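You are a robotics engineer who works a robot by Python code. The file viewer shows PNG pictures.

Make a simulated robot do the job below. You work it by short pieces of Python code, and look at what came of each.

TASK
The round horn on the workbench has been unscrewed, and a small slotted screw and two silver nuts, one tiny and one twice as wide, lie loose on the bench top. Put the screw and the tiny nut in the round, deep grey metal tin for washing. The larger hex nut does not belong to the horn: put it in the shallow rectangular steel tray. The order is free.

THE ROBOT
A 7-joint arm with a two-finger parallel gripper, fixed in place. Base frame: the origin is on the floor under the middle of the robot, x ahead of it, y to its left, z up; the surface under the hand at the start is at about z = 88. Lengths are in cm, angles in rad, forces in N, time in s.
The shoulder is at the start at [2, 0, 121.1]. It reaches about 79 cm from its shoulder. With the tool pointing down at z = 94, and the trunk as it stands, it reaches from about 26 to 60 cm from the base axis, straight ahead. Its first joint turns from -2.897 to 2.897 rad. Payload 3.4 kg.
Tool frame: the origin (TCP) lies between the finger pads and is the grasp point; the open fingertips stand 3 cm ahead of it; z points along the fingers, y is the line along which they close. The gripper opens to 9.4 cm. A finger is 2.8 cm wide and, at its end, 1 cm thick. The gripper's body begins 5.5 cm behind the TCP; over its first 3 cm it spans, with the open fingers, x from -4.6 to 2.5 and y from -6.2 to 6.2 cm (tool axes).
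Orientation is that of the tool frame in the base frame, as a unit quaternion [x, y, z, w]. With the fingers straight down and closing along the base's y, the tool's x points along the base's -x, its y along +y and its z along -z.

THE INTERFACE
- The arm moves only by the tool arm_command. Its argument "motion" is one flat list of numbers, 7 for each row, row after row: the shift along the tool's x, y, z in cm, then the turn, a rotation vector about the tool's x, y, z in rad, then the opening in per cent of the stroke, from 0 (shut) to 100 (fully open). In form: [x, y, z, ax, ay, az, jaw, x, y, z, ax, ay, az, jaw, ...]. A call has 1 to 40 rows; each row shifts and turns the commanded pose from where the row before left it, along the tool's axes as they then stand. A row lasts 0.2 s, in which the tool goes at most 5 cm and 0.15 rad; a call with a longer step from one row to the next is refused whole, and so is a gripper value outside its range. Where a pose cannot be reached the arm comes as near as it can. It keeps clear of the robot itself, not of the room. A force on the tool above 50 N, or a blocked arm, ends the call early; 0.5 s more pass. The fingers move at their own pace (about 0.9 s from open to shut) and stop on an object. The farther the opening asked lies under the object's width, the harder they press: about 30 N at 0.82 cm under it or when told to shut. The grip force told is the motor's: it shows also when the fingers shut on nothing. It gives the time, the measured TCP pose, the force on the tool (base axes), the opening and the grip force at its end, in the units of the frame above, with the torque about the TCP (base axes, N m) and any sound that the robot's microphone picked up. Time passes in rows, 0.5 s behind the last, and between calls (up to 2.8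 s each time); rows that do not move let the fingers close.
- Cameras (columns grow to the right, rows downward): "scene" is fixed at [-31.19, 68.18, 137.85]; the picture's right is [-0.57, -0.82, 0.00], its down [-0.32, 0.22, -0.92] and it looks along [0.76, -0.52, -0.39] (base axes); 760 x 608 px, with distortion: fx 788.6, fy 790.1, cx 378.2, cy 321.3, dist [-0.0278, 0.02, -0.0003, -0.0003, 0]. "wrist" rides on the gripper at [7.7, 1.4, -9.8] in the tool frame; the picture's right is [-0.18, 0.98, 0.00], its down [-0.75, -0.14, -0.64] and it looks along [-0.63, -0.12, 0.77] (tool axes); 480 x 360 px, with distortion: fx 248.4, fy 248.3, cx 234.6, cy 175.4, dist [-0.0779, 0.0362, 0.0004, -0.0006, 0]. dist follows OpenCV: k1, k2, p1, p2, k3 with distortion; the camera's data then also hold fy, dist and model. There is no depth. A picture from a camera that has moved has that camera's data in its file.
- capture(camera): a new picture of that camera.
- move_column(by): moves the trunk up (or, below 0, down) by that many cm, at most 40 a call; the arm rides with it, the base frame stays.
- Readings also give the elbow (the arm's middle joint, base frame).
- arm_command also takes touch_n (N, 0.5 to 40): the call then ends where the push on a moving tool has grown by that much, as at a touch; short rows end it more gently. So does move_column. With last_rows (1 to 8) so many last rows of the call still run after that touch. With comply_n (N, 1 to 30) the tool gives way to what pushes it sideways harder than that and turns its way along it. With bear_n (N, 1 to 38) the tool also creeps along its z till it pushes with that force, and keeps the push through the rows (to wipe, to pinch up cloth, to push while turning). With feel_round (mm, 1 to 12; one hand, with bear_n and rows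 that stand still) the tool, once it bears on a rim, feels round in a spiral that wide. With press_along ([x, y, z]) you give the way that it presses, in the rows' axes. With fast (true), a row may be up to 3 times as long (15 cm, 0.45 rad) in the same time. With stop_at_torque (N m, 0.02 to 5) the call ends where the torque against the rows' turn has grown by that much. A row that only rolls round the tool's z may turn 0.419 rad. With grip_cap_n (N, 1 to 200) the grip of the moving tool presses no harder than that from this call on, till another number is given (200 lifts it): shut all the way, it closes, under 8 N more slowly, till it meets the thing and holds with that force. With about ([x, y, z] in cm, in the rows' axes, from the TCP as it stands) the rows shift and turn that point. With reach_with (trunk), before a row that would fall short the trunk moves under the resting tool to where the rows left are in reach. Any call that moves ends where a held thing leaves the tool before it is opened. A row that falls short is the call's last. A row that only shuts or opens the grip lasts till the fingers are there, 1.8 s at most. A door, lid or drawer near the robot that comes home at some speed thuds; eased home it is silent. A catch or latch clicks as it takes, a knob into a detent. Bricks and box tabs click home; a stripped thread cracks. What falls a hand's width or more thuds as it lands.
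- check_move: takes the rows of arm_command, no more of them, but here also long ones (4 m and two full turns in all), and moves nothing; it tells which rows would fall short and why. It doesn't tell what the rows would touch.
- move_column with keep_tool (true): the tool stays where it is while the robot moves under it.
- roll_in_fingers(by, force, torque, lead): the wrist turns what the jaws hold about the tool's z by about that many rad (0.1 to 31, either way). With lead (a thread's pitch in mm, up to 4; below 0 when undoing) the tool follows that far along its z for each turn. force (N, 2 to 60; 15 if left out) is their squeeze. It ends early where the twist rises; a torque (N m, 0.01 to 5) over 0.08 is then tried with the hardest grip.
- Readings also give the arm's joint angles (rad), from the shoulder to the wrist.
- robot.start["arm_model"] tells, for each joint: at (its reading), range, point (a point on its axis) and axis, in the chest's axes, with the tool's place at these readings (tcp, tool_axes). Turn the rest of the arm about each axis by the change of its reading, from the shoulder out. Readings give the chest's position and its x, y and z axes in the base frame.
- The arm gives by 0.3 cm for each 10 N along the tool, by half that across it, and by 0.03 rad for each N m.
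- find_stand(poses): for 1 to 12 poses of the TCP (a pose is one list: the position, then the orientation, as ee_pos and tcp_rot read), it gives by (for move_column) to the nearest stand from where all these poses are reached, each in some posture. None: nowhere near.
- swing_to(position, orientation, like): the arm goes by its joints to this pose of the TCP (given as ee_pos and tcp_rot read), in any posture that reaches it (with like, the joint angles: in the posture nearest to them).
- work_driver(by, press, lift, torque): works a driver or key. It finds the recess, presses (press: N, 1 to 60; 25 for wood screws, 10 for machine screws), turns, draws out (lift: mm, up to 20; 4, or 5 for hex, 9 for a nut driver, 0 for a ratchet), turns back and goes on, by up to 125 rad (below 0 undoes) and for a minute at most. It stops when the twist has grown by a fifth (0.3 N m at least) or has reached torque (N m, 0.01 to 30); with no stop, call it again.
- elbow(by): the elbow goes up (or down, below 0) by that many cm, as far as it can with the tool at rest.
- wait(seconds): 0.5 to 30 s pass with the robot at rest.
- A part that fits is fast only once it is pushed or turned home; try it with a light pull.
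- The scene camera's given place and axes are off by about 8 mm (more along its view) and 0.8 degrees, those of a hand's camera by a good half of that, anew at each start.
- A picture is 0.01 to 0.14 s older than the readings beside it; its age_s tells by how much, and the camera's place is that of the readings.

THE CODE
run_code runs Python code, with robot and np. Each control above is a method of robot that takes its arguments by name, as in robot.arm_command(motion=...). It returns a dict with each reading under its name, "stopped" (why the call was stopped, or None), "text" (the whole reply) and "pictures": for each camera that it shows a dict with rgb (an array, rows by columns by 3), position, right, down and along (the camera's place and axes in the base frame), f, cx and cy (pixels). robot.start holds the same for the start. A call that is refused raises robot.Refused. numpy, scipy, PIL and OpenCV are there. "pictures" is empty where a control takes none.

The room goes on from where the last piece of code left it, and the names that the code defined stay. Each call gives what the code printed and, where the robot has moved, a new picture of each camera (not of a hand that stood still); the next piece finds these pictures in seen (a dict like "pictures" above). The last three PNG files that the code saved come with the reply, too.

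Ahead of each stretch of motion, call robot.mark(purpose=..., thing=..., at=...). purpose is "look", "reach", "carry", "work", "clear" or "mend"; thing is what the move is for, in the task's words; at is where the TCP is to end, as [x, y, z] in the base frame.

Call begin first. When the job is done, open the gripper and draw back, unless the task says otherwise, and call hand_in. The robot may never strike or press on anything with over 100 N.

Request:
begin()

```text
The code runs in /workdir/runs/start0.
clock: 0.0
ee_pos: [40.09, -5.6, 123.91]
tcp_rot: [-0.001, 1.0, 0.0, 0.0]
contact_force: [0.1, -0.2, 0.7]
wrist_torque: [0.01, -0.01, 0.01]
opening: 9.4
grasp_force: 0.0
joint angles: [0.175, 0.312, 0.038, 1.632, 0.031, 1.199, -0.168]
elbow: [14.94, -2.16, 150.78]
trunk travel left (down, up): [-33.0, 5.6]
chest position: [0.25, 0.05, 120.85]
chest axes: [[1.0, 0.0, -0.0013], [0.0, 1.0, -0.0005], [0.0013, 0.0005, 1.0]]
at 0 s; pictures: scene, wrist
```

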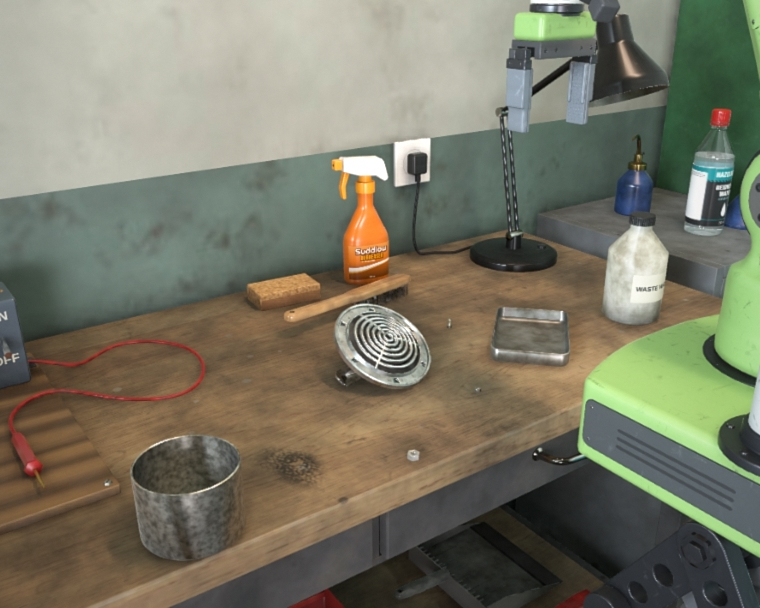

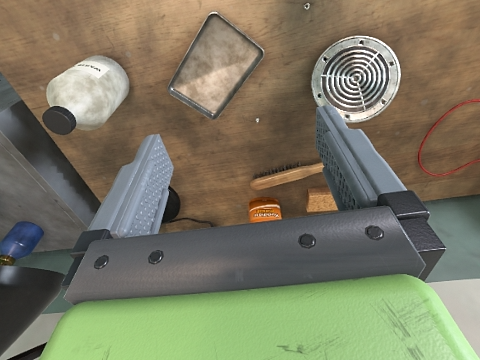

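```python
import cv2
from PIL import Image
from scipy.spatial.transform import Rotation as R
S=robot.start
print({k:(v if k not in('pictures',) else None) for k,v in S.items()})
for c,p in S['pictures'].items():
    print(c,{k:v for k,v in p.items() if k!='rgb'})
def crop(p,u,v,w,h,s,name):
    im=Image.fromarray(p['rgb']).crop((u-w,v-h,u+w,v+h)).resize((2*w*s,2*h*s),Image.BICUBIC)
    if name: im.save(name)
    return im
sc=S['pictures']['scene']; wr=S['pictures']['wrist']
ims=[crop(sc,u,v,20,20,10,None) for u,v in[(449,323),(478,389),(413,455)]]+[crop(wr,u,v,20,20,10,None) for u,v in[(257,120),(307,20)]]
o=Image.new('RGB',(1200,800))
for i,m in enumerate(ims): o.paste(m,(400*(i%3),400*(i//3)))
o.save('a.png')
Image.fromarray(sc['rgb']).resize((1520,1216),Image.BICUBIC).save('b.png')
Image.fromarray(wr['rgb']).resize((1440,1080),Image.BICUBIC).save('c.png')
```

```text
{'stopped': None, 'text': 'clock: 0.0\nee_pos: [40.09, -5.6, 123.91]\ntcp_rot: [-0.001, 1.0, 0.0, 0.0]\ncontact_force: [0.1, -0.2, 0.7]\nwrist_torque: [0.01, -0.01, 0.01]\nopening: 9.4\ngrasp_force: 0.0\njoint angles: [0.175, 0.312, 0.038, 1.632, 0.031, 1.199, -0.168]\nelbow: [14.94, -2.16, 150.78]\ntrunk travel left (down, up): [-33.0, 5.6]\nchest position: [0.25, 0.05, 120.85]\nchest axes: [[1.0, 0.0, -0.0013], [0.0, 1.0, -0.0005], [0.0013, 0.0005, 1.0]]', 'clock': 0.0, 'ee_pos': [40.09, -5.6, 123.91], 'tcp_rot': [-0.001, 1.0, 0.0, 0.0], 'contact_force': [0.1, -0.2, 0.7], 'wrist_torque': [0.01, -0.01, 0.01], 'opening': 9.4, 'grasp_force': 0.0, 'joint angles': [0.175, 0.312, 0.038, 1.632, 0.031, 1.199, -0.168], 'elbow': [14.94, -2.16, 150.78], 'trunk travel left (down, up)': [-33.0, 5.6], 'chest position': [0.25, 0.05, 120.85], 'chest axes': [[1.0, 0.0, -0.0013], [0.0, 1.0, -0.0005], [0.0013, 0.0005, 1.0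]], 'pictures': None, 'arm_model': {'at': [0.17383, 0.31154, 0.0377, 1.63153, 0.03194, 1.19834, -0.16808], 'range': [[-2.86234, 2.86234], [-1.46608, 2.05949], [-2.56563, 2.56563], [0.03491, 2.56563], [-1.46608, 1.46608], [-2.00713, 2.00713], [-3.00197, 3.00197]], 'point': [[1.86, -0.06, -15.35], [1.84, -0.07, 0.08], [4.74, -0.58, 9.27], [14.77, -2.23, 29.68], [33.12, -4.73, 26.18], [39.72, -5.85, 23.58], [39.73, -5.85, 16.58]], 'axis': [[0.0013, 0.0005, -1.0], [0.1729, 0.9849, 0.0008], [0.3007, -0.0535, 0.9522], [0.1375, 0.9904, 0.0123], [-0.3573, 0.0611, -0.932], [0.167, 0.986, 0.0006], [0.0016, 0.0004, -1.0]], 'slides': [False, False, False, False, False, False, False], 'tcp': [39.75, -5.84, 3.08], 'tool_axes': [[-1.0, -0.0002, -0.0016], [-0.0002, 1.0, 0.0004], [0.0016, 0.0004, -1.0]]}}
scene {'position': array([-31.19,  68.18, 137.85]), 'right': array([-0.5705, -0.8213,  0.    ]), 'down': array([-0.3216,  0.2234, -0.9201]), 'along': array([ 0.7557, -0.5249, -0.3916]), 'f': 788.6, 'cx': 378.2, 'cy': 321.3, 'fy': 790.1, 'dist': array([-0.0278,  0.02  , -0.0003, -0.0003,  0.    ]), 'model': 'radial', 'age_s': 0.126}
wrist {'position': array([ 32.37,  -4.41, 133.67]), 'right': array([ 0.1834,  0.983 , -0.0014]), 'down': array([ 0.754 , -0.1399,  0.6418]), 'along': array([ 0.6307, -0.1187, -0.7669]), 'f': 248.4, 'cx': 234.6, 'cy': 175.4, 'fy': 248.3, 'dist': array([-0.0779,  0.0362,  0.0004, -0.0006,  0.    ]), 'model': 'radial', 'age_s': 0.041}
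at 0 s; pictures: a.png, b.png, c.png
```

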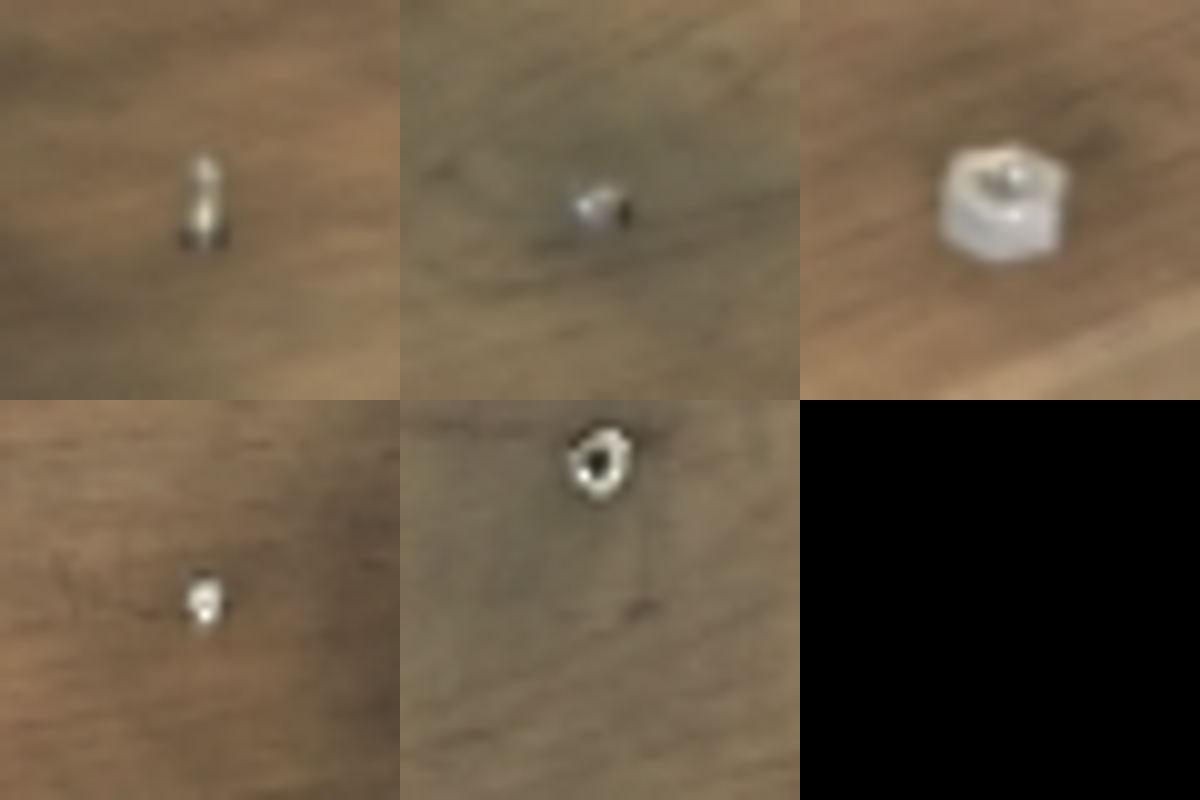

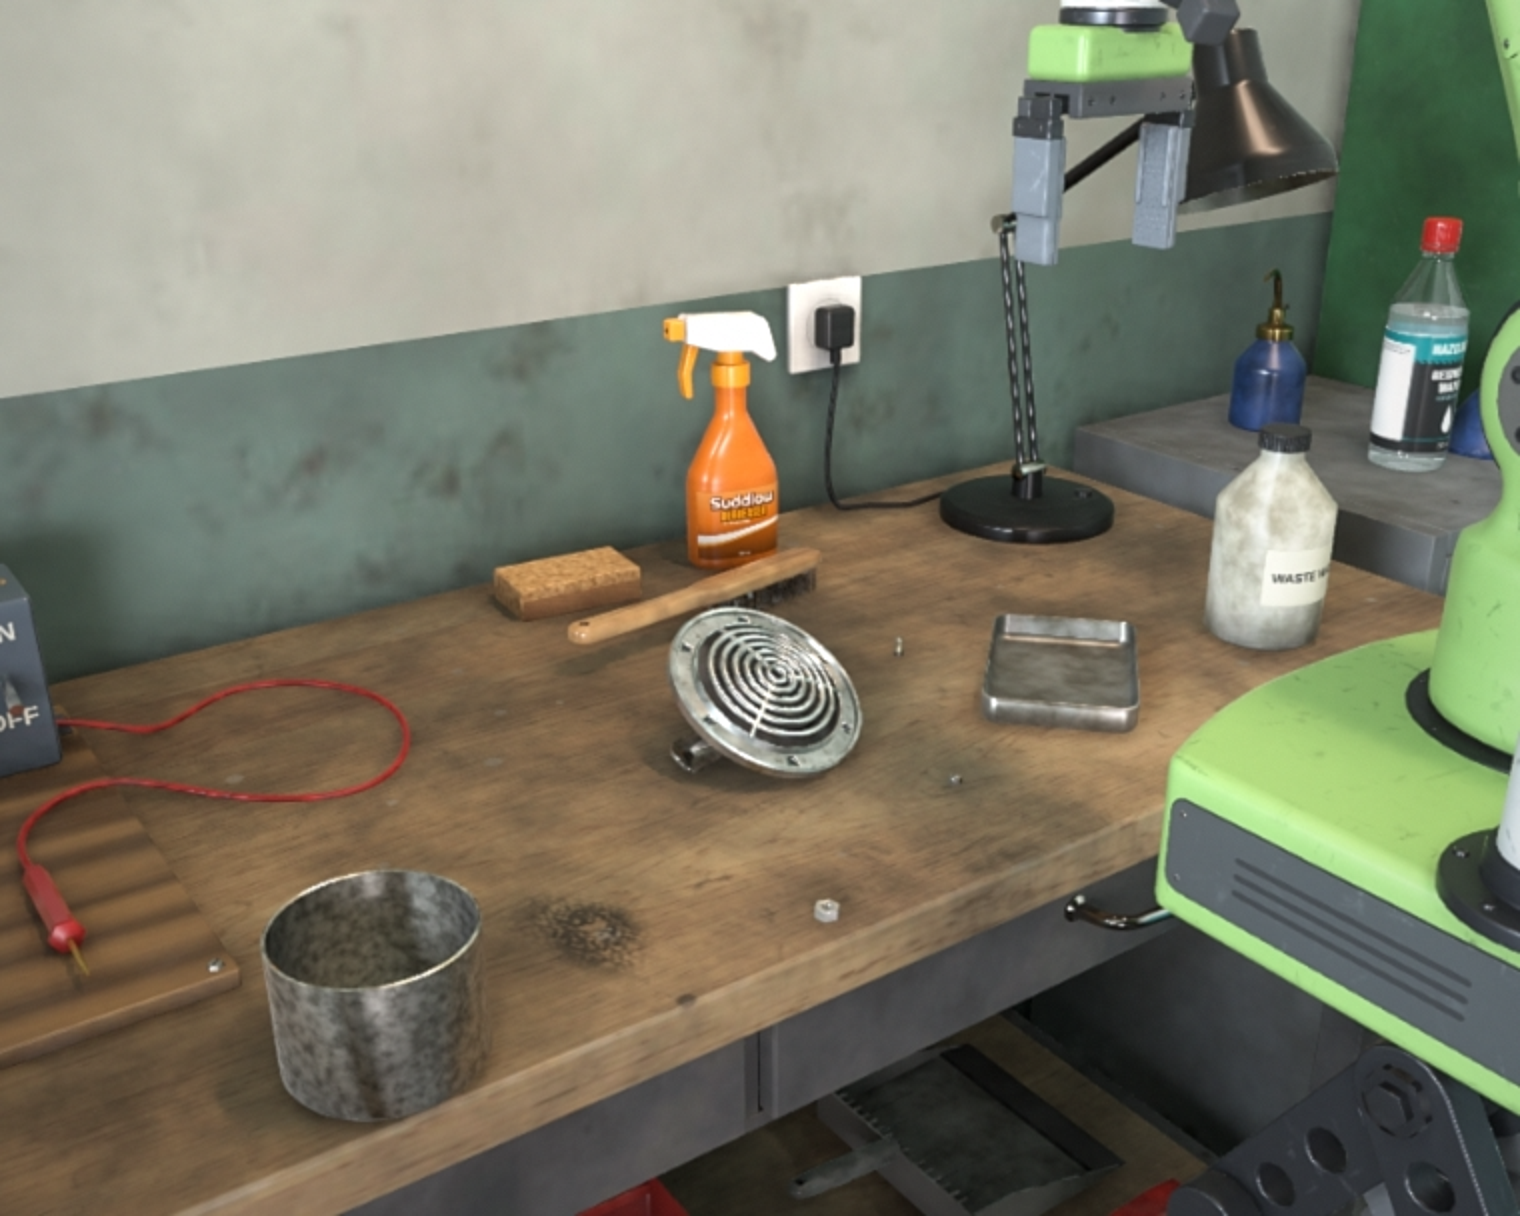

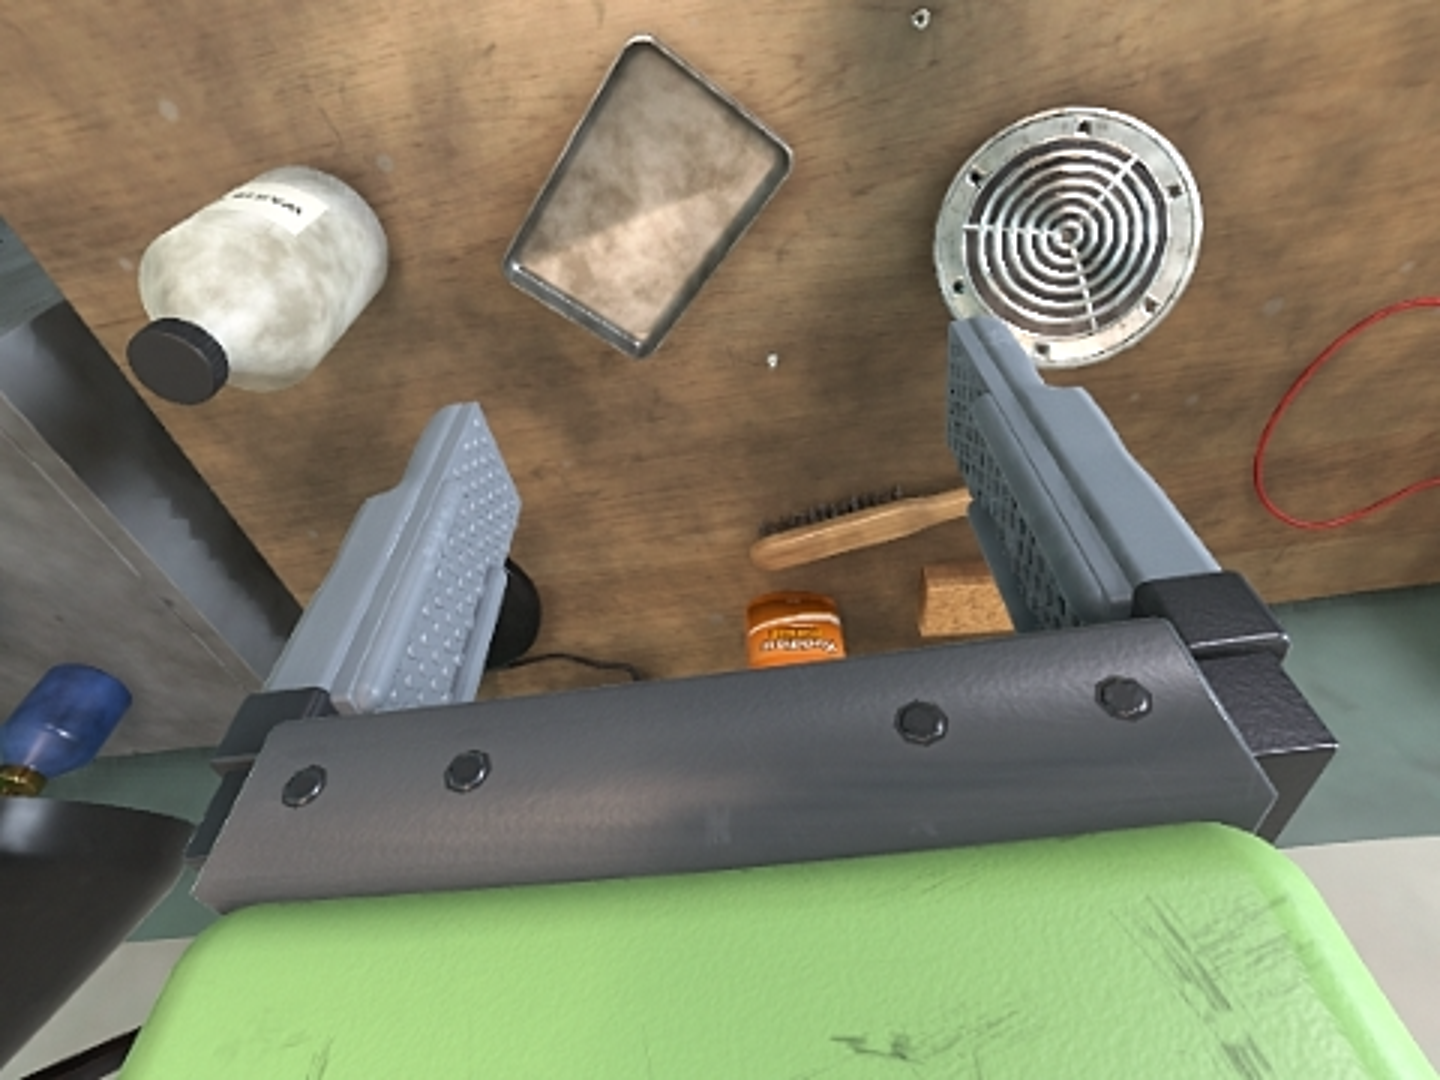

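```python
np.set_printoptions(precision=3,suppress=True)
def K(p): return np.array([[p['f'],0,p['cx']],[0,p['fy'],p['cy']],[0,0,1]])
def Rc(p): return np.array([p['right'],p['down'],p['along']]).T
def ray(p,u,v):
    x=cv2.undistortPoints(np.array([[[u,v]]],float),K(p),np.array(p['dist']))[0,0]
    d=Rc(p)@np.array([x[0],x[1],1]); return np.array(p['position'],float),d/np.linalg.norm(d)
def onz(p,u,v,z):
    o,d=ray(p,u,v); return o+d*(z-o[2])/d[2]
def proj(p,X):
    X=np.atleast_2d(np.array(X,float)); c=(X-p['position'])@Rc(p)
    return cv2.projectPoints(c,np.zeros(3),np.zeros(3),K(p),np.array(p['dist']))[0][:,0].squeeze()
def tri(*rs):
    A=np.zeros((3,3));b=np.zeros(3)
    for o,d in rs:
        M=np.eye(3)-np.outer(d,d);A+=M;b+=M@o
    X=np.linalg.solve(A,b)
    return X,[float(np.linalg.norm(np.cross(X-o,d))) for o,d in rs]
print('screw',tri(ray(sc,449,323),ray(wr,257,120)),onz(sc,449,326,88),onz(wr,257,120,88.4))
print('tiny',tri(ray(sc,477.7,389.3),ray(wr,306.5,5.7)),onz(sc,477.7,389.3,88.1),onz(wr,306.5,5.7,88.2))
print('big',onz(sc,413,455,88.4))
print('horn',tri(ray(sc,389.5,335.5),ray(wr,356,78)))
tr=[((491,347),(263,53)),((569,355),(213,12)),((566,311),(169,90)),((499,308),(214,118.5))]
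for a,b in tr: print('tray',tri(ray(sc,*a),ray(wr,*b)))
for z in (94,95,96,97): print(z,[onz(sc,u,v,z) for u,v in[(131,472),(240,456),(188,435),(180,494)]])
print([onz(sc,u,v,88) for u,v in[(139,540),(243,528),(190,560)]])
print('edge',[onz(sc,u,v,88) for u,v in[(100,601),(343,505),(580,401)]])
for s in (-1,1):
  print(proj(sc,[[40.09+dx,-5.6+s*4.7,120.91] for dx in(-1.4,1.4)]),proj(wr,[[40.09+dx,-5.6+s*4.7,120.91] for dx in(-1.4,1.4)]))
crop(sc,550,80,60,70,8,'a.png'); crop(sc,188,495,70,75,7,'b.png')
```

```text
screw (array([54.947, -4.56 , 89.984]), [0.3953027120843223, 0.3953027120843191]) [57.01 -6.81 88.  ] [56.139 -4.322 88.4  ]
tiny (array([37.442,  5.231, 89.057]), [0.6134936389683131, 0.6134936389683227]) [38.118  3.795 88.1  ] [38.024  5.838 88.2  ]
big [29.873 20.908 88.4  ]
horn (array([47.967, 11.726, 94.625]), [0.3789530897058451, 0.3789530897058558])
tray (array([42.728, -2.068, 91.156]), [0.37984829978806456, 0.37984829978806195])
tray (array([35.297, -9.003, 90.924]), [0.9705562131398111, 0.9705562131398072])
tray (array([ 45.147, -19.036,  91.834]), [0.882664199765273, 0.8826641997652713])
tray (array([ 52.375, -12.429,  91.483]), [0.4369878454756124, 0.43698784547562464])
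94 [array([36.282, 50.889, 94.   ]), array([32.812, 40.802, 94.   ]), array([39.665, 43.573, 94.   ]), array([30.076, 48.303, 94.   ])]
95 [array([34.743, 51.283, 95.   ]), array([31.352, 41.426, 95.   ]), array([38.049, 44.134, 95.   ]), array([28.679, 48.756, 95.   ])]
96 [array([33.205, 51.678, 96.   ]), array([29.893, 42.051, 96.   ]), array([36.433, 44.696, 96.   ]), array([27.282, 49.21 , 96.   ])]
97 [array([31.666, 52.072, 97.   ]), array([28.433, 42.675, 97.   ]), array([34.817, 45.257, 97.   ]), array([25.884, 49.663, 97.   ])]
[array([33.494, 51.803, 88.   ]), array([29.404, 42.572, 88.   ]), array([27.887, 48.822, 88.   ])]
edge [array([27.273, 57.507, 88.   ]), array([26.921, 32.294, 88.   ]), array([28.145, -5.155, 88.   ])]
[[570.274 130.133]
 [554.132 127.129]] [[156.152 131.225]
 [172.164 167.965]]
[[516.877 137.419]
 [501.044 134.116]] [[319.331 103.733]
 [318.186 146.087]]
at 0 s; pictures: a.png, b.png
```

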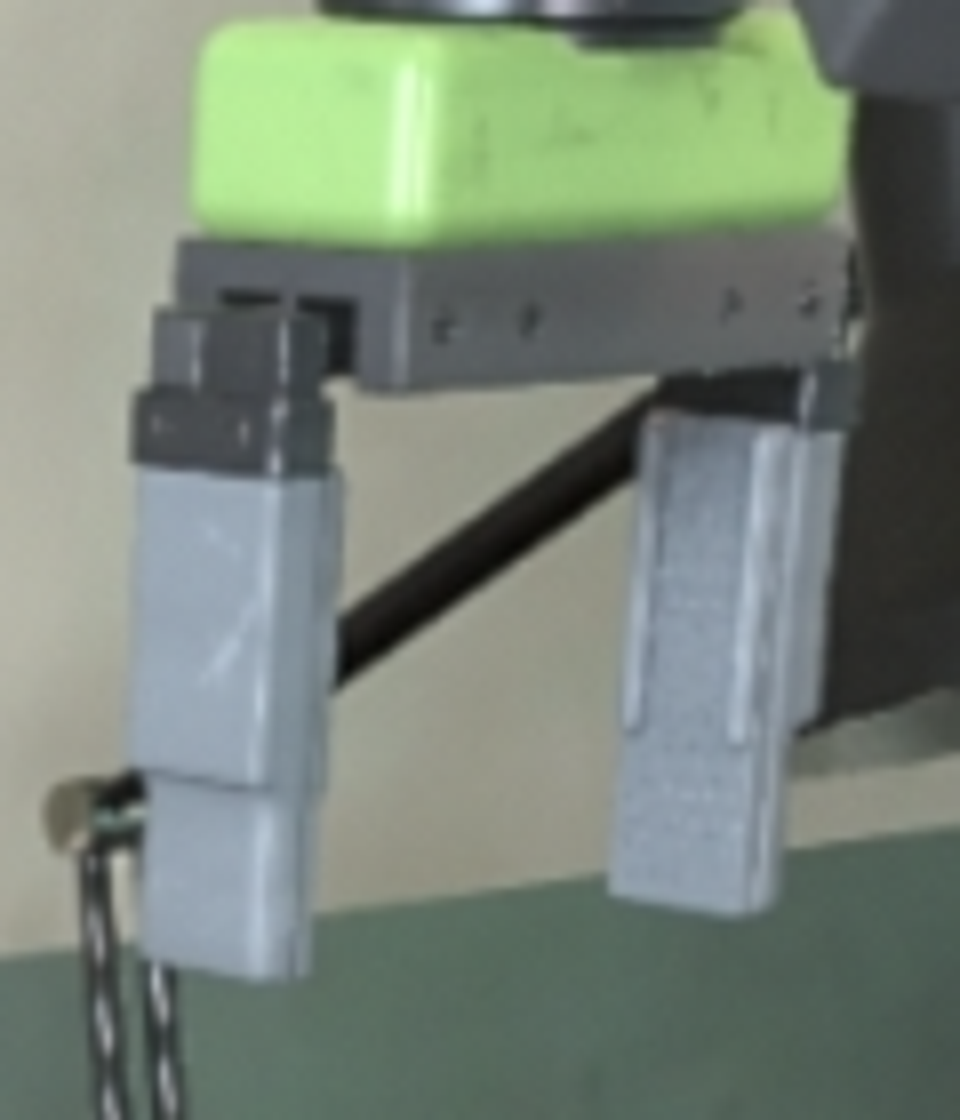

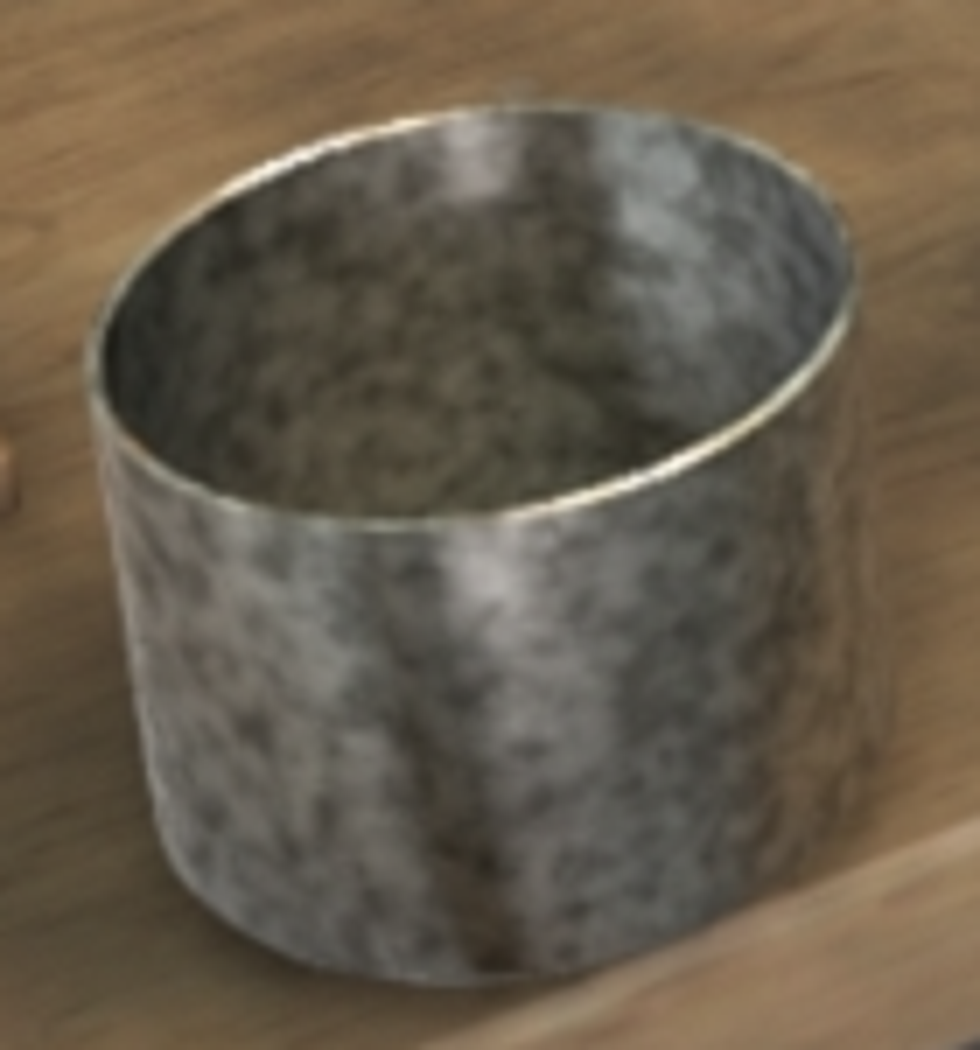

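```python
o=Image.new('RGB',(1440,960))
o.paste(crop(wr,160,155,30,40,12,None),(0,0)); o.paste(crop(wr,330,130,30,40,12,None),(720,0)); o.save('a.png')
def Rdown(yaw): return R.from_euler('z',yaw)*R.from_quat([0,1,0,0])
def pose(p,yaw): return list(p)+list(Rdown(yaw).as_quat())
for nm,ps in dict(tiny=[pose([38,5.5,91],y) for y in(-.5,0,.5)],big=[pose([30,22.5,91],y) for y in(0,.5,1)],screw=[pose([56,-4.5,91],y) for y in(-.3,0,.3)],tin=[pose([33,47,z],y) for y in(0,.5,1) for z in(92,102)],tray=[pose([44,-10.5,91.5],0)]).items():
    print(nm,robot.find_stand(poses=ps)['text'])
crop(sc,385,348,60,55,8,'b.png')
```

```text
tiny by: 0.0
big by: 0.0
screw by: -10.0
tin by: None
tray by: 0.0
at 0 s; pictures: scene, wrist, a.png, b.png
```

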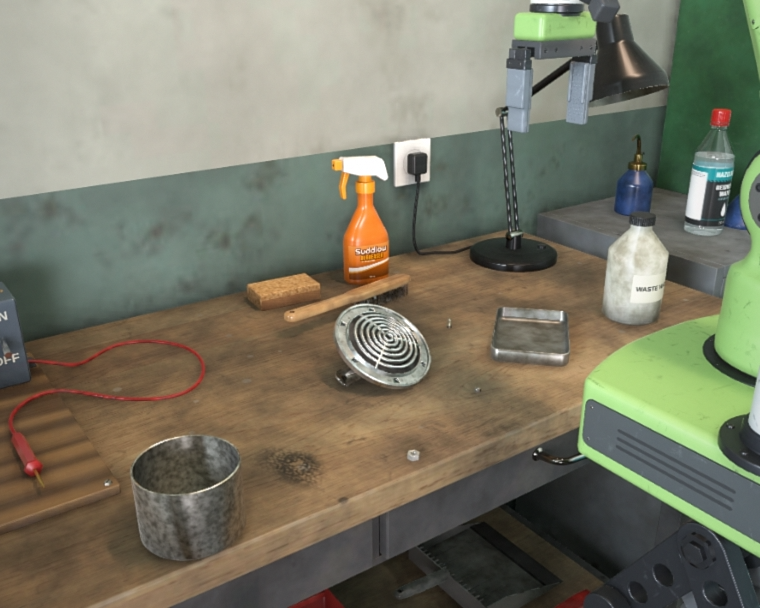

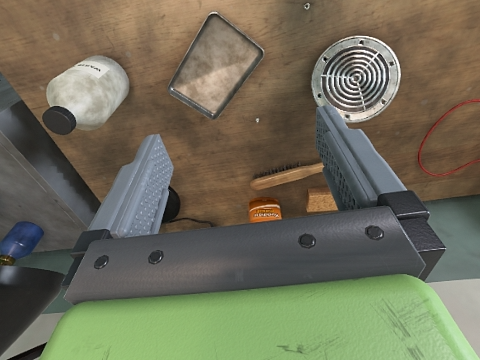

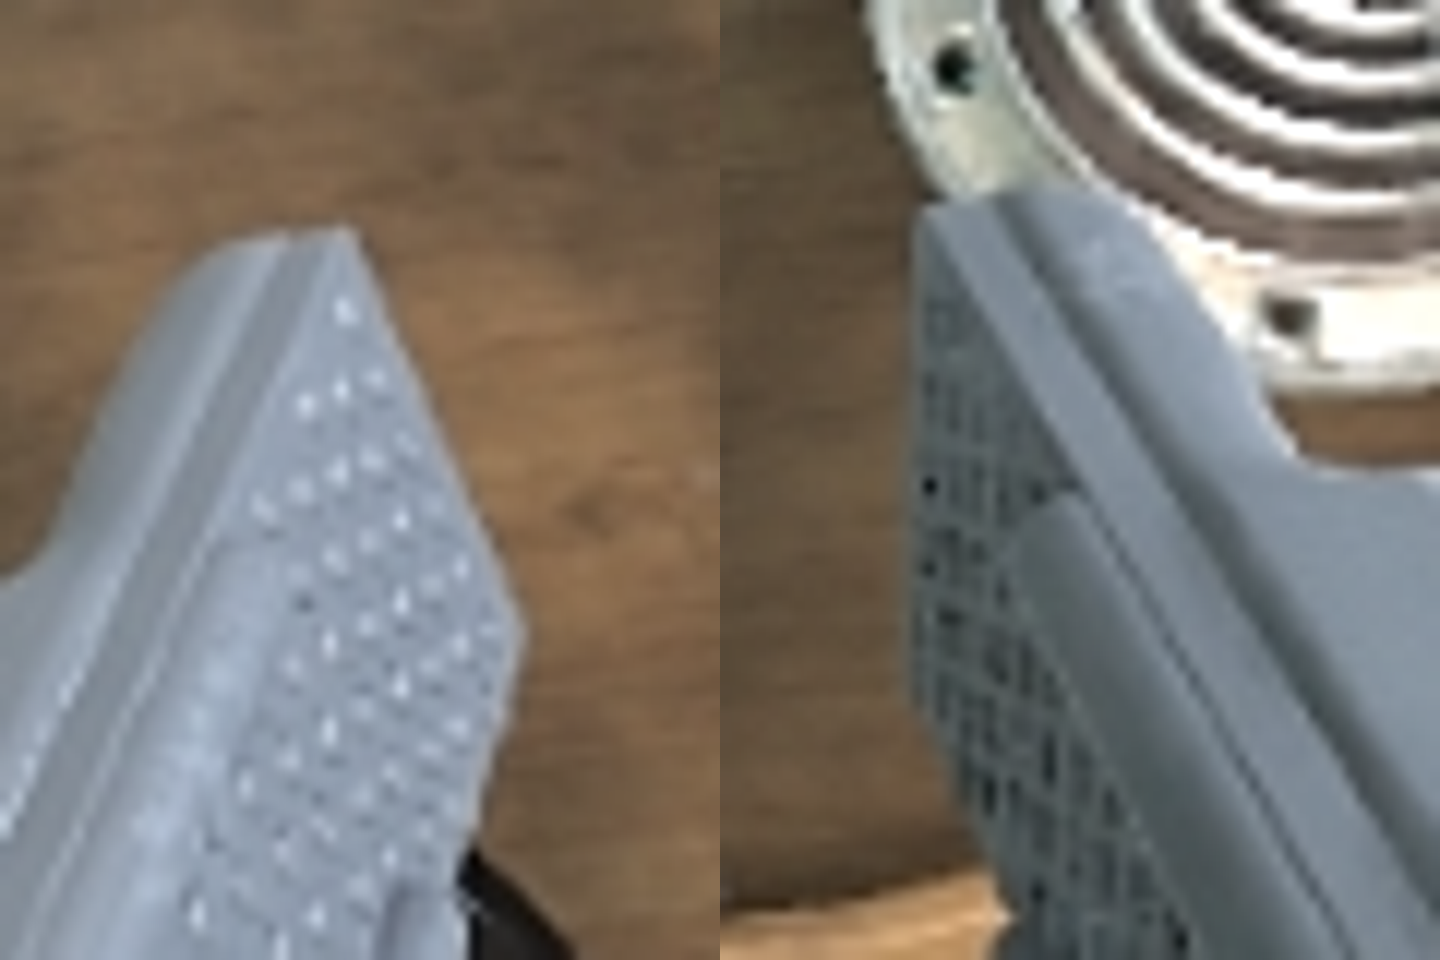

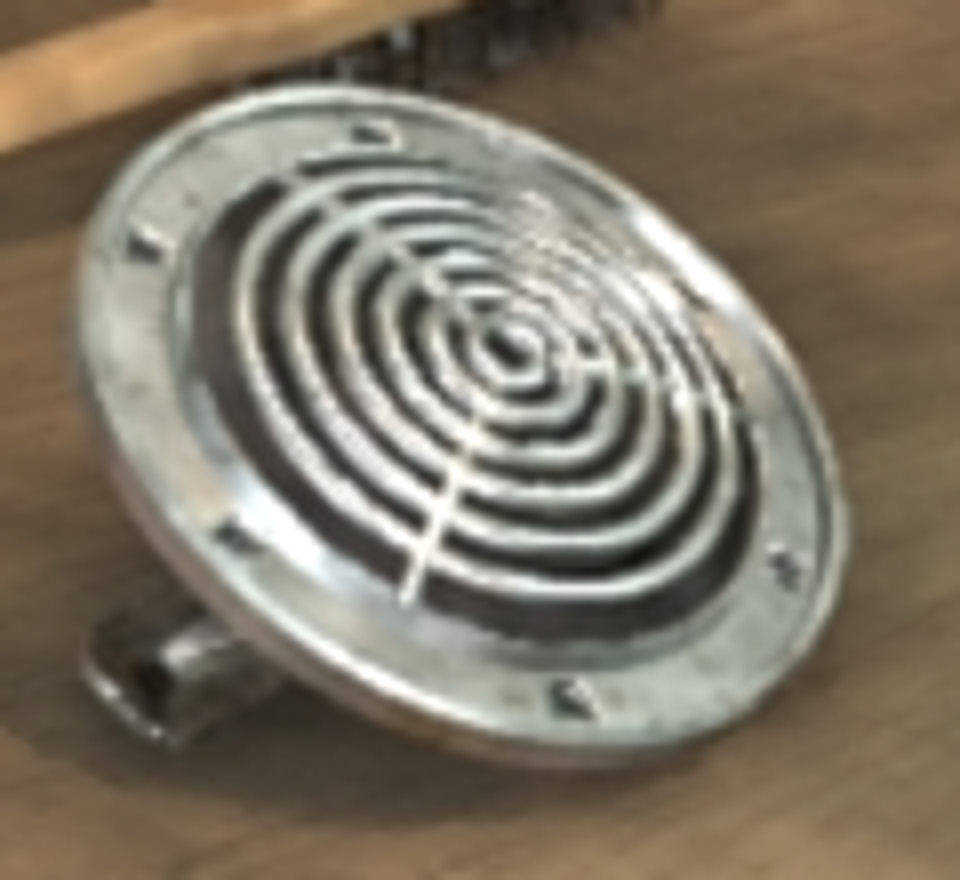

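```python
from scipy.optimize import least_squares
def adj(p,d):
    q=dict(p); M=Rc(p); q['position']=np.array(p['position'])+M@d[:3]
    M2=M@R.from_rotvec(d[3:6]).as_matrix(); q['right'],q['down'],q['along']=M2.T; return q
def toolpt(r,X): return np.array(r['ee_pos'])+R.from_quat(r['tcp_rot']).apply(X)
def c2(u0,v0,s,x,y): return (u0+x/s-.5,v0+y/s-.5)
fw=[([1,-4.7,3],c2(130,115,12,355,226)),([-1,-4.7,3],c2(130,115,12,529,628)),([1,4.7,3],c2(300,90,12,915-720,205)),([-1,4.7,3],c2(300,90,12,908-720,695))]
fs=[([-1,-4.7,3],c2(490,10,8,608,893)),([1,-4.7,3],c2(490,10,8,740,916))]
pairs=[((477.7,389.3),(306.5,5.7),88.2),((448.8,326),(257,118.8),88.2),
 (c2(325,293,8,510,350),(355.7,77.7),None),(c2(325,293,8,572,700),(361.3,42),None),(c2(325,293,8,786,570),(325,58.3),None),(c2(325,293,8,238,540),(391.3,63.3),None),(c2(325,293,8,146,246),(382.5,101.5),None),(c2(325,293,8,374,132),(347,116),None)]
def res(x):
    W=adj(wr,x[:6]);C=adj(sc,x[6:12]);hw=x[12];dz=x[13];r=[]
    for X,uv in fw: r+=list((proj(W,toolpt(S,[X[0]*hw,X[1],X[2]]))-uv)/.7)
    for X,uv in fs: r+=list((proj(C,toolpt(S,[X[0]*hw,X[1],X[2]]))-uv)/1)
    for i,(a,b,z) in enumerate(pairs):
        X=x[14+3*i:17+3*i]; r+=list((proj(C,X)-a)/.6)+list((proj(W,X)-b)/.6)
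        if z: r.append((X[2]-z-dz)/.1)
    r+=list(x[:3]/.35)+list(x[3:6]/.006)+list(x[6:9]/.7)+list(x[9:12]/.011)+[(hw-1.4)/.05,dz/.5]
    return np.array(r)
x0=np.r_[np.zeros(12),1.4,0,np.concatenate([tri(ray(sc,*a),ray(wr,*b))[0] for a,b,z in pairs])]
s=least_squares(res,x0);print(s.x[:14],s.x[14:].reshape(-1,3),s.fun)
dW,dS=s.x[:6],s.x[6:12]; C=adj(sc,dS); W=adj(wr,dW); zt=88+s.x[13]
print('big',onz(C,413,455,zt+.4))
rim=[c2(118,420,7,*q) for q in[(92,365),(140,265),(300,158),(520,106),(700,124),(820,195),(855,275),(790,390),(640,478),(400,526),(220,500),(130,445)]]
bot=[c2(118,420,7,*q) for q in[(165,860),(230,935),(330,975),(450,992),(580,978)]]
def rt(x):
    return [np.linalg.norm(onz(C,*q,x[3])[:2]-x[:2])-x[2] for q in rim]+[np.linalg.norm(onz(C,*q,zt+.1)[:2]-x[:2])-x[2] for q in bot]
t=least_squares(rt,[33,47,5,95]);print('tin',t.x,t.fun)
print('tray',[onz(W,*b,zt+2) for a,b in tr],[tri(ray(C,*a),ray(W,*b)) for a,b in tr])
for y in (-.5,0,.5,1,1.5):
  print(y,[robot.find_stand(poses=[pose([t.x[0],t.x[1],z],y)])['text'] for z in (92,94,97,102)])
```

```text
[-0.018 -0.019 -0.557 -0.002  0.003 -0.004 -0.794  0.094  0.47  -0.006
 -0.005 -0.003  1.377 -0.009] [[37.709  5.919 88.206]
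 [55.968 -4.137 88.176]
 [48.498 12.701 93.546]
 [44.134 14.588 89.413]
 [45.879  8.762 89.4  ]
 [47.528 18.844 92.121]
 [52.804 17.169 94.978]
 [54.51  11.359 95.112]] [-0.271 -0.871  0.275  1.03   0.215  0.557 -0.223 -0.796  0.08  -0.255
 -0.256 -0.162 -0.394 -0.005 -0.402 -0.267  0.146  0.218 -0.079  0.267
  0.127 -0.149  0.186  0.125  0.179  0.205 -0.712 -0.407 -0.71  -0.752
 -0.039 -0.02  -0.039 -0.039 -0.274 -0.198 -0.273 -0.325  0.506  0.427
  0.504  0.648  0.582  0.459  0.573  0.71  -0.052 -0.053 -1.593 -0.334
  0.457 -0.74  -1.135  0.135  0.671 -0.54  -0.409 -0.234 -0.457 -0.017]
big [29.756 22.465 88.391]
tin [32.08  47.827  5.035 95.562] [ 0.018 -0.088 -0.072  0.062  0.043 -0.028  0.027 -0.024 -0.047  0.011
  0.025  0.007  0.069  0.032 -0.04   0.     0.005]
tray [array([43.13 , -1.667, 89.991]), array([35.89 , -8.484, 89.991]), array([ 46.359, -19.174,  89.991]), array([ 53.449, -12.423,  89.991])] [(array([43.254, -1.548, 90.127]), [0.19766901717799054, 0.19766901717797258]), (array([35.708, -8.628, 90.048]), [0.23257762459178002, 0.23257762459178438]), (array([ 46.031, -19.066,  90.616]), [0.16100256750240172, 0.16100256750240857]), (array([ 53.501, -12.342,  90.08 ]), [0.11089628928129959, 0.11089628928130207])]
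-0.5 ['by: None', 'by: None', 'by: None', 'by: None']
0 ['by: None', 'by: None', 'by: None', 'by: None']
0.5 ['by: None', 'by: None', 'by: None', 'by: None']
1 ['by: None', 'by: None', 'by: None', 'by: None']
1.5 ['by: None', 'by: None', 'by: None', 'by: None']
at 0 s; pictures: scene, wrist
```

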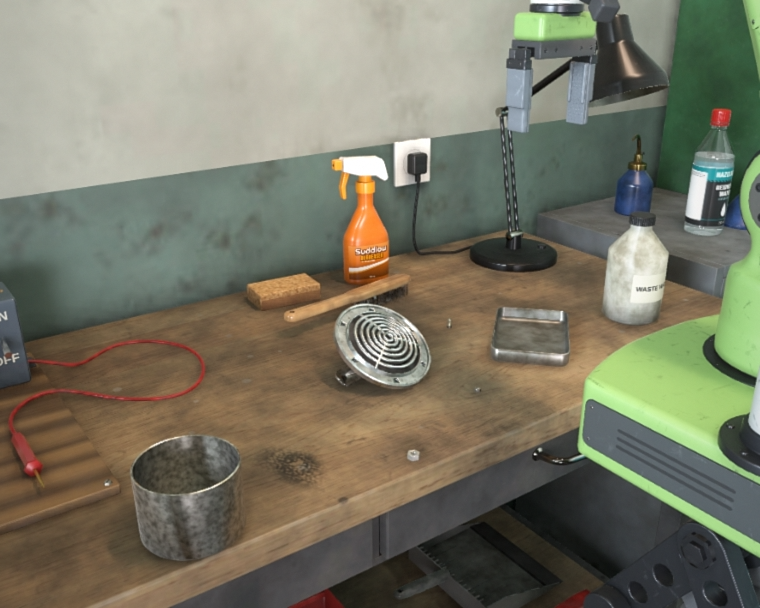

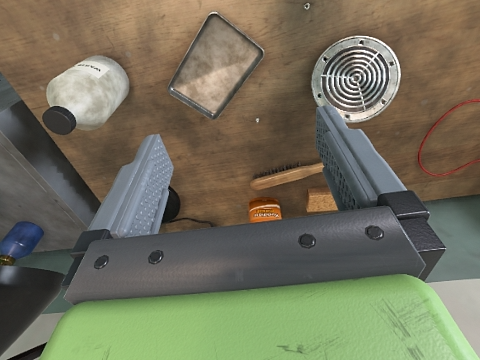

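```python
def rows_from(p0,R0,wps):
    out=[];p=np.array(p0,float);Q=R0
    for (p1,R1,j) in wps:
        out+=list(Q.inv().apply(np.array(p1)-p))+list((Q.inv()*R1).as_rotvec())+[float(np.clip(j/9.4*100,0,100))]
        p=np.array(p1,float);Q=R1
    return [float(v) for v in out]
cur=S
def chk(wps):
    return robot.check_move(motion=rows_from(cur['ee_pos'],R.from_quat(cur['tcp_rot']),wps))['text']
TIN=t.x.copy()
for y in (0,.5,1):
    print(y,chk([([37.7,5.9,91],Rdown(0),2),([37,8,104],Rdown(0),2),([32.1,47.8,102],Rdown(y),2),([32.1,47.8,92.5],Rdown(y),2)]))
print(chk([([56,-4.1,98],Rdown(0),2),([56,-4.1,91],Rdown(0),2)]))
print(chk([([29.8,22.5,98],Rdown(.6),2),([29.8,22.5,91],Rdown(.6),2)]))
```

```text
0 every row is in reach
0.5 every row is in reach
1 every row is in reach
every row is in reach
every row is in reach
at 0 s; pictures: scene, wrist
```

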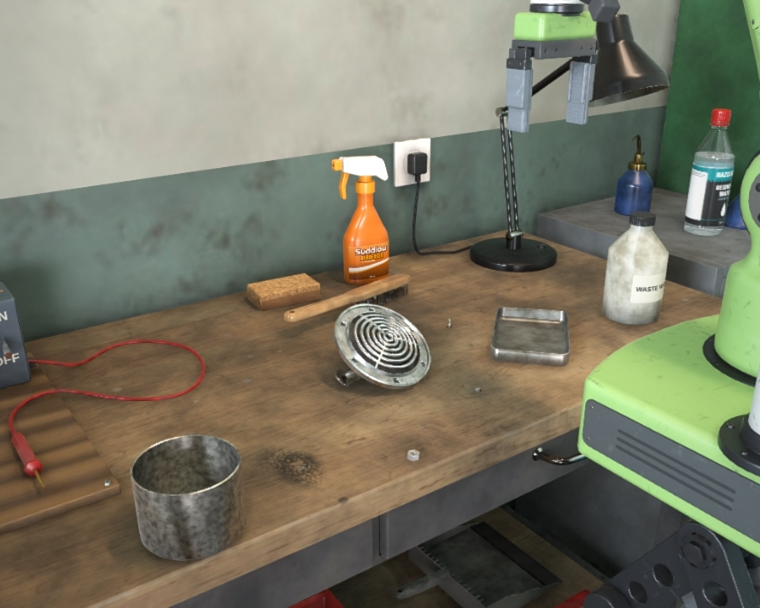

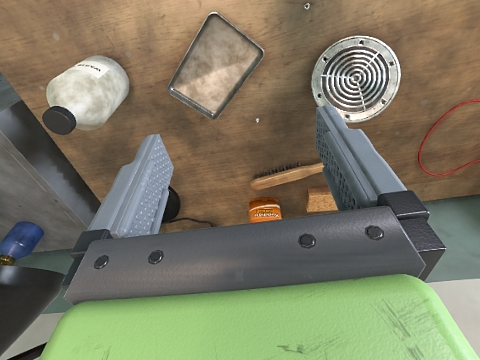

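```python
from scipy.spatial.transform import Slerp
from scipy.interpolate import BSpline
def path(ctrl,R1=None,j1=None,v=3.6,w=.11,nmin=3,j0=None,jspan=(0,.8),rspan=(0,1)):
    p0=np.array(cur['ee_pos'],float);R0=R.from_quat(cur['tcp_rot'])
    if R1 is None:R1=R0
    if j0 is None:j0=JAW
    if j1 is None:j1=j0
    P=np.vstack([p0]+[np.array(c,float) for c in ctrl]);k=min(2,len(P)-1)
    kn=np.r_[[0]*k,np.linspace(0,1,len(P)-k+1),[1]*k]
    D=BSpline(kn,P,k)(np.linspace(0,1,400));L=np.r_[0,np.cumsum(np.linalg.norm(np.diff(D,axis=0),axis=1))]
    ang=(R0.inv()*R1).magnitude()/(rspan[1]-rspan[0])
    n=int(max(nmin,np.ceil(1.5*L[-1]/v),np.ceil(1.5*ang/w)))
    sl=Slerp([0,1],R.concatenate([R0,R1]));out=[]
    for i in range(1,n+1):
        u=i/n;s=3*u*u-2*u**3
        p=[np.interp(s*L[-1],L,D[:,a]) for a in range(3)]
        fr=np.clip((s-rspan[0])/(rspan[1]-rspan[0]),0,1);fj=np.clip((s-jspan[0])/(jspan[1]-jspan[0]),0,1)
        out.append((np.array(p),sl(fr),j0+(j1-j0)*fj))
    return out
JAW=9.4; HIST=[]
def go(wps,**kw):
    global cur,JAW
    r=robot.arm_command(motion=rows_from(cur['ee_pos'],R.from_quat(cur['tcp_rot']),wps),**kw)
    cur=r;JAW=wps[-1][2];HIST.append(r);print(r['text']);return r
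TN=np.array([37.71,5.92,88.2])
robot.mark(purpose='reach',thing='tiny nut',at=[37.7,5.9,91.05])
go(path([[37.7,5.9,104],[37.7,5.9,96]],Rdown(0),2.6));
```

```text
clock: 3.9
ee_pos: [37.53, 5.69, 96.29]
tcp_rot: [-0.001, 1.0, 0.001, 0.0]
contact_force: [0.9, 0.1, -1.0]
wrist_torque: [0.0, 0.01, 0.0]
opening: 2.57
grasp_force: 0.0
joint angles: [-0.059, 0.815, 0.152, 2.059, 0.112, 0.271, 0.134]
elbow: [27.77, 1.87, 140.51]
joints allow a turn about the tool's z of: [2.793, -3.142]
trunk travel left (down, up): [-33.0, 5.6]
chest position: [0.28, 0.09, 120.86]
chest axes: [[1.0, 0.0, -0.0016], [0.0, 1.0, -0.0009], [0.0016, 0.0009, 1.0]]
at 4 s; pictures: scene, wrist
```

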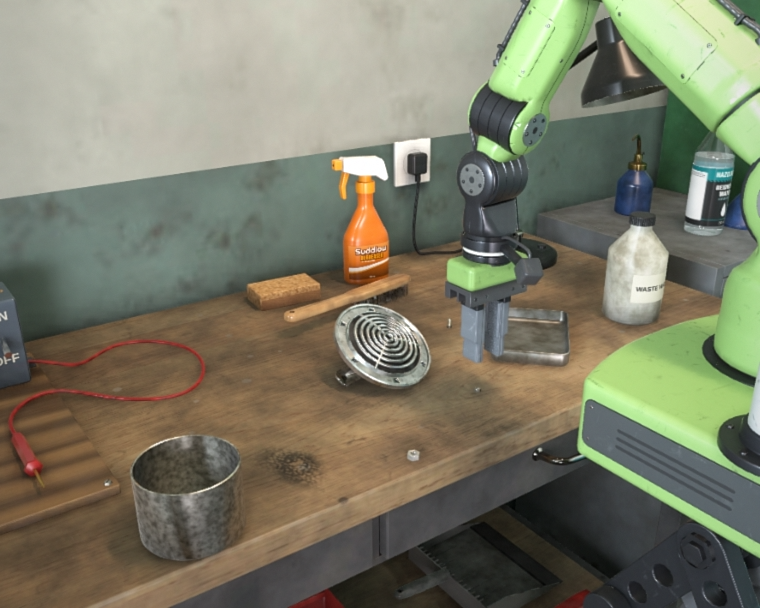

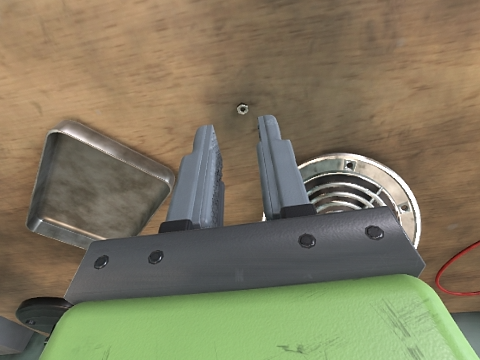

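```python
w1=seen['wrist'];s1=seen['scene'];r1=cur
def avg(cam,n=6):
    ps=[robot.capture(camera=cam)['pictures'][cam] for _ in range(n)]
    q=dict(ps[-1]);q['rgb']=np.mean([p['rgb'] for p in ps],0).round().astype(np.uint8);return q
def ortho(p,c,half,z,n=600):
    # up = +x, left = +y
    g=np.linspace(half,-half,n);X,Y=np.meshgrid(c[0]+g,c[1]+g,indexing='ij')
    uv=proj(p,np.c_[X.ravel(),Y.ravel(),np.full(n*n,z)]).reshape(n,n,2).astype(np.float32)
    return cv2.remap(p['rgb'],uv[...,0],uv[...,1],cv2.INTER_CUBIC)
W1=adj(w1,dW)
print(onz(W1,242,108,88.3),proj(W1,TN))
o=Image.new('RGB',(1200,600));o.paste(crop(w1,242,108,15,15,20,None),(0,0));o.paste(Image.fromarray(ortho(W1,TN,1.5,88.3)),(600,0));o.save('a.png')
crop(w1,240,135,50,40,12,'b.png');crop(s1,483,350,35,50,10,'c.png')
print(proj(W1,[toolpt(cur,[a,b,3]) for a in(1.38,-1.38) for b in(-1.285,1.285)]))
```

```text
[37.997  6.143 88.3  ] [238.558 104.569]
[[209.923 120.503]
 [253.152 113.214]
 [220.134 157.8  ]
 [258.999 151.96 ]]
at 4 s; pictures: a.png, b.png, c.png
```

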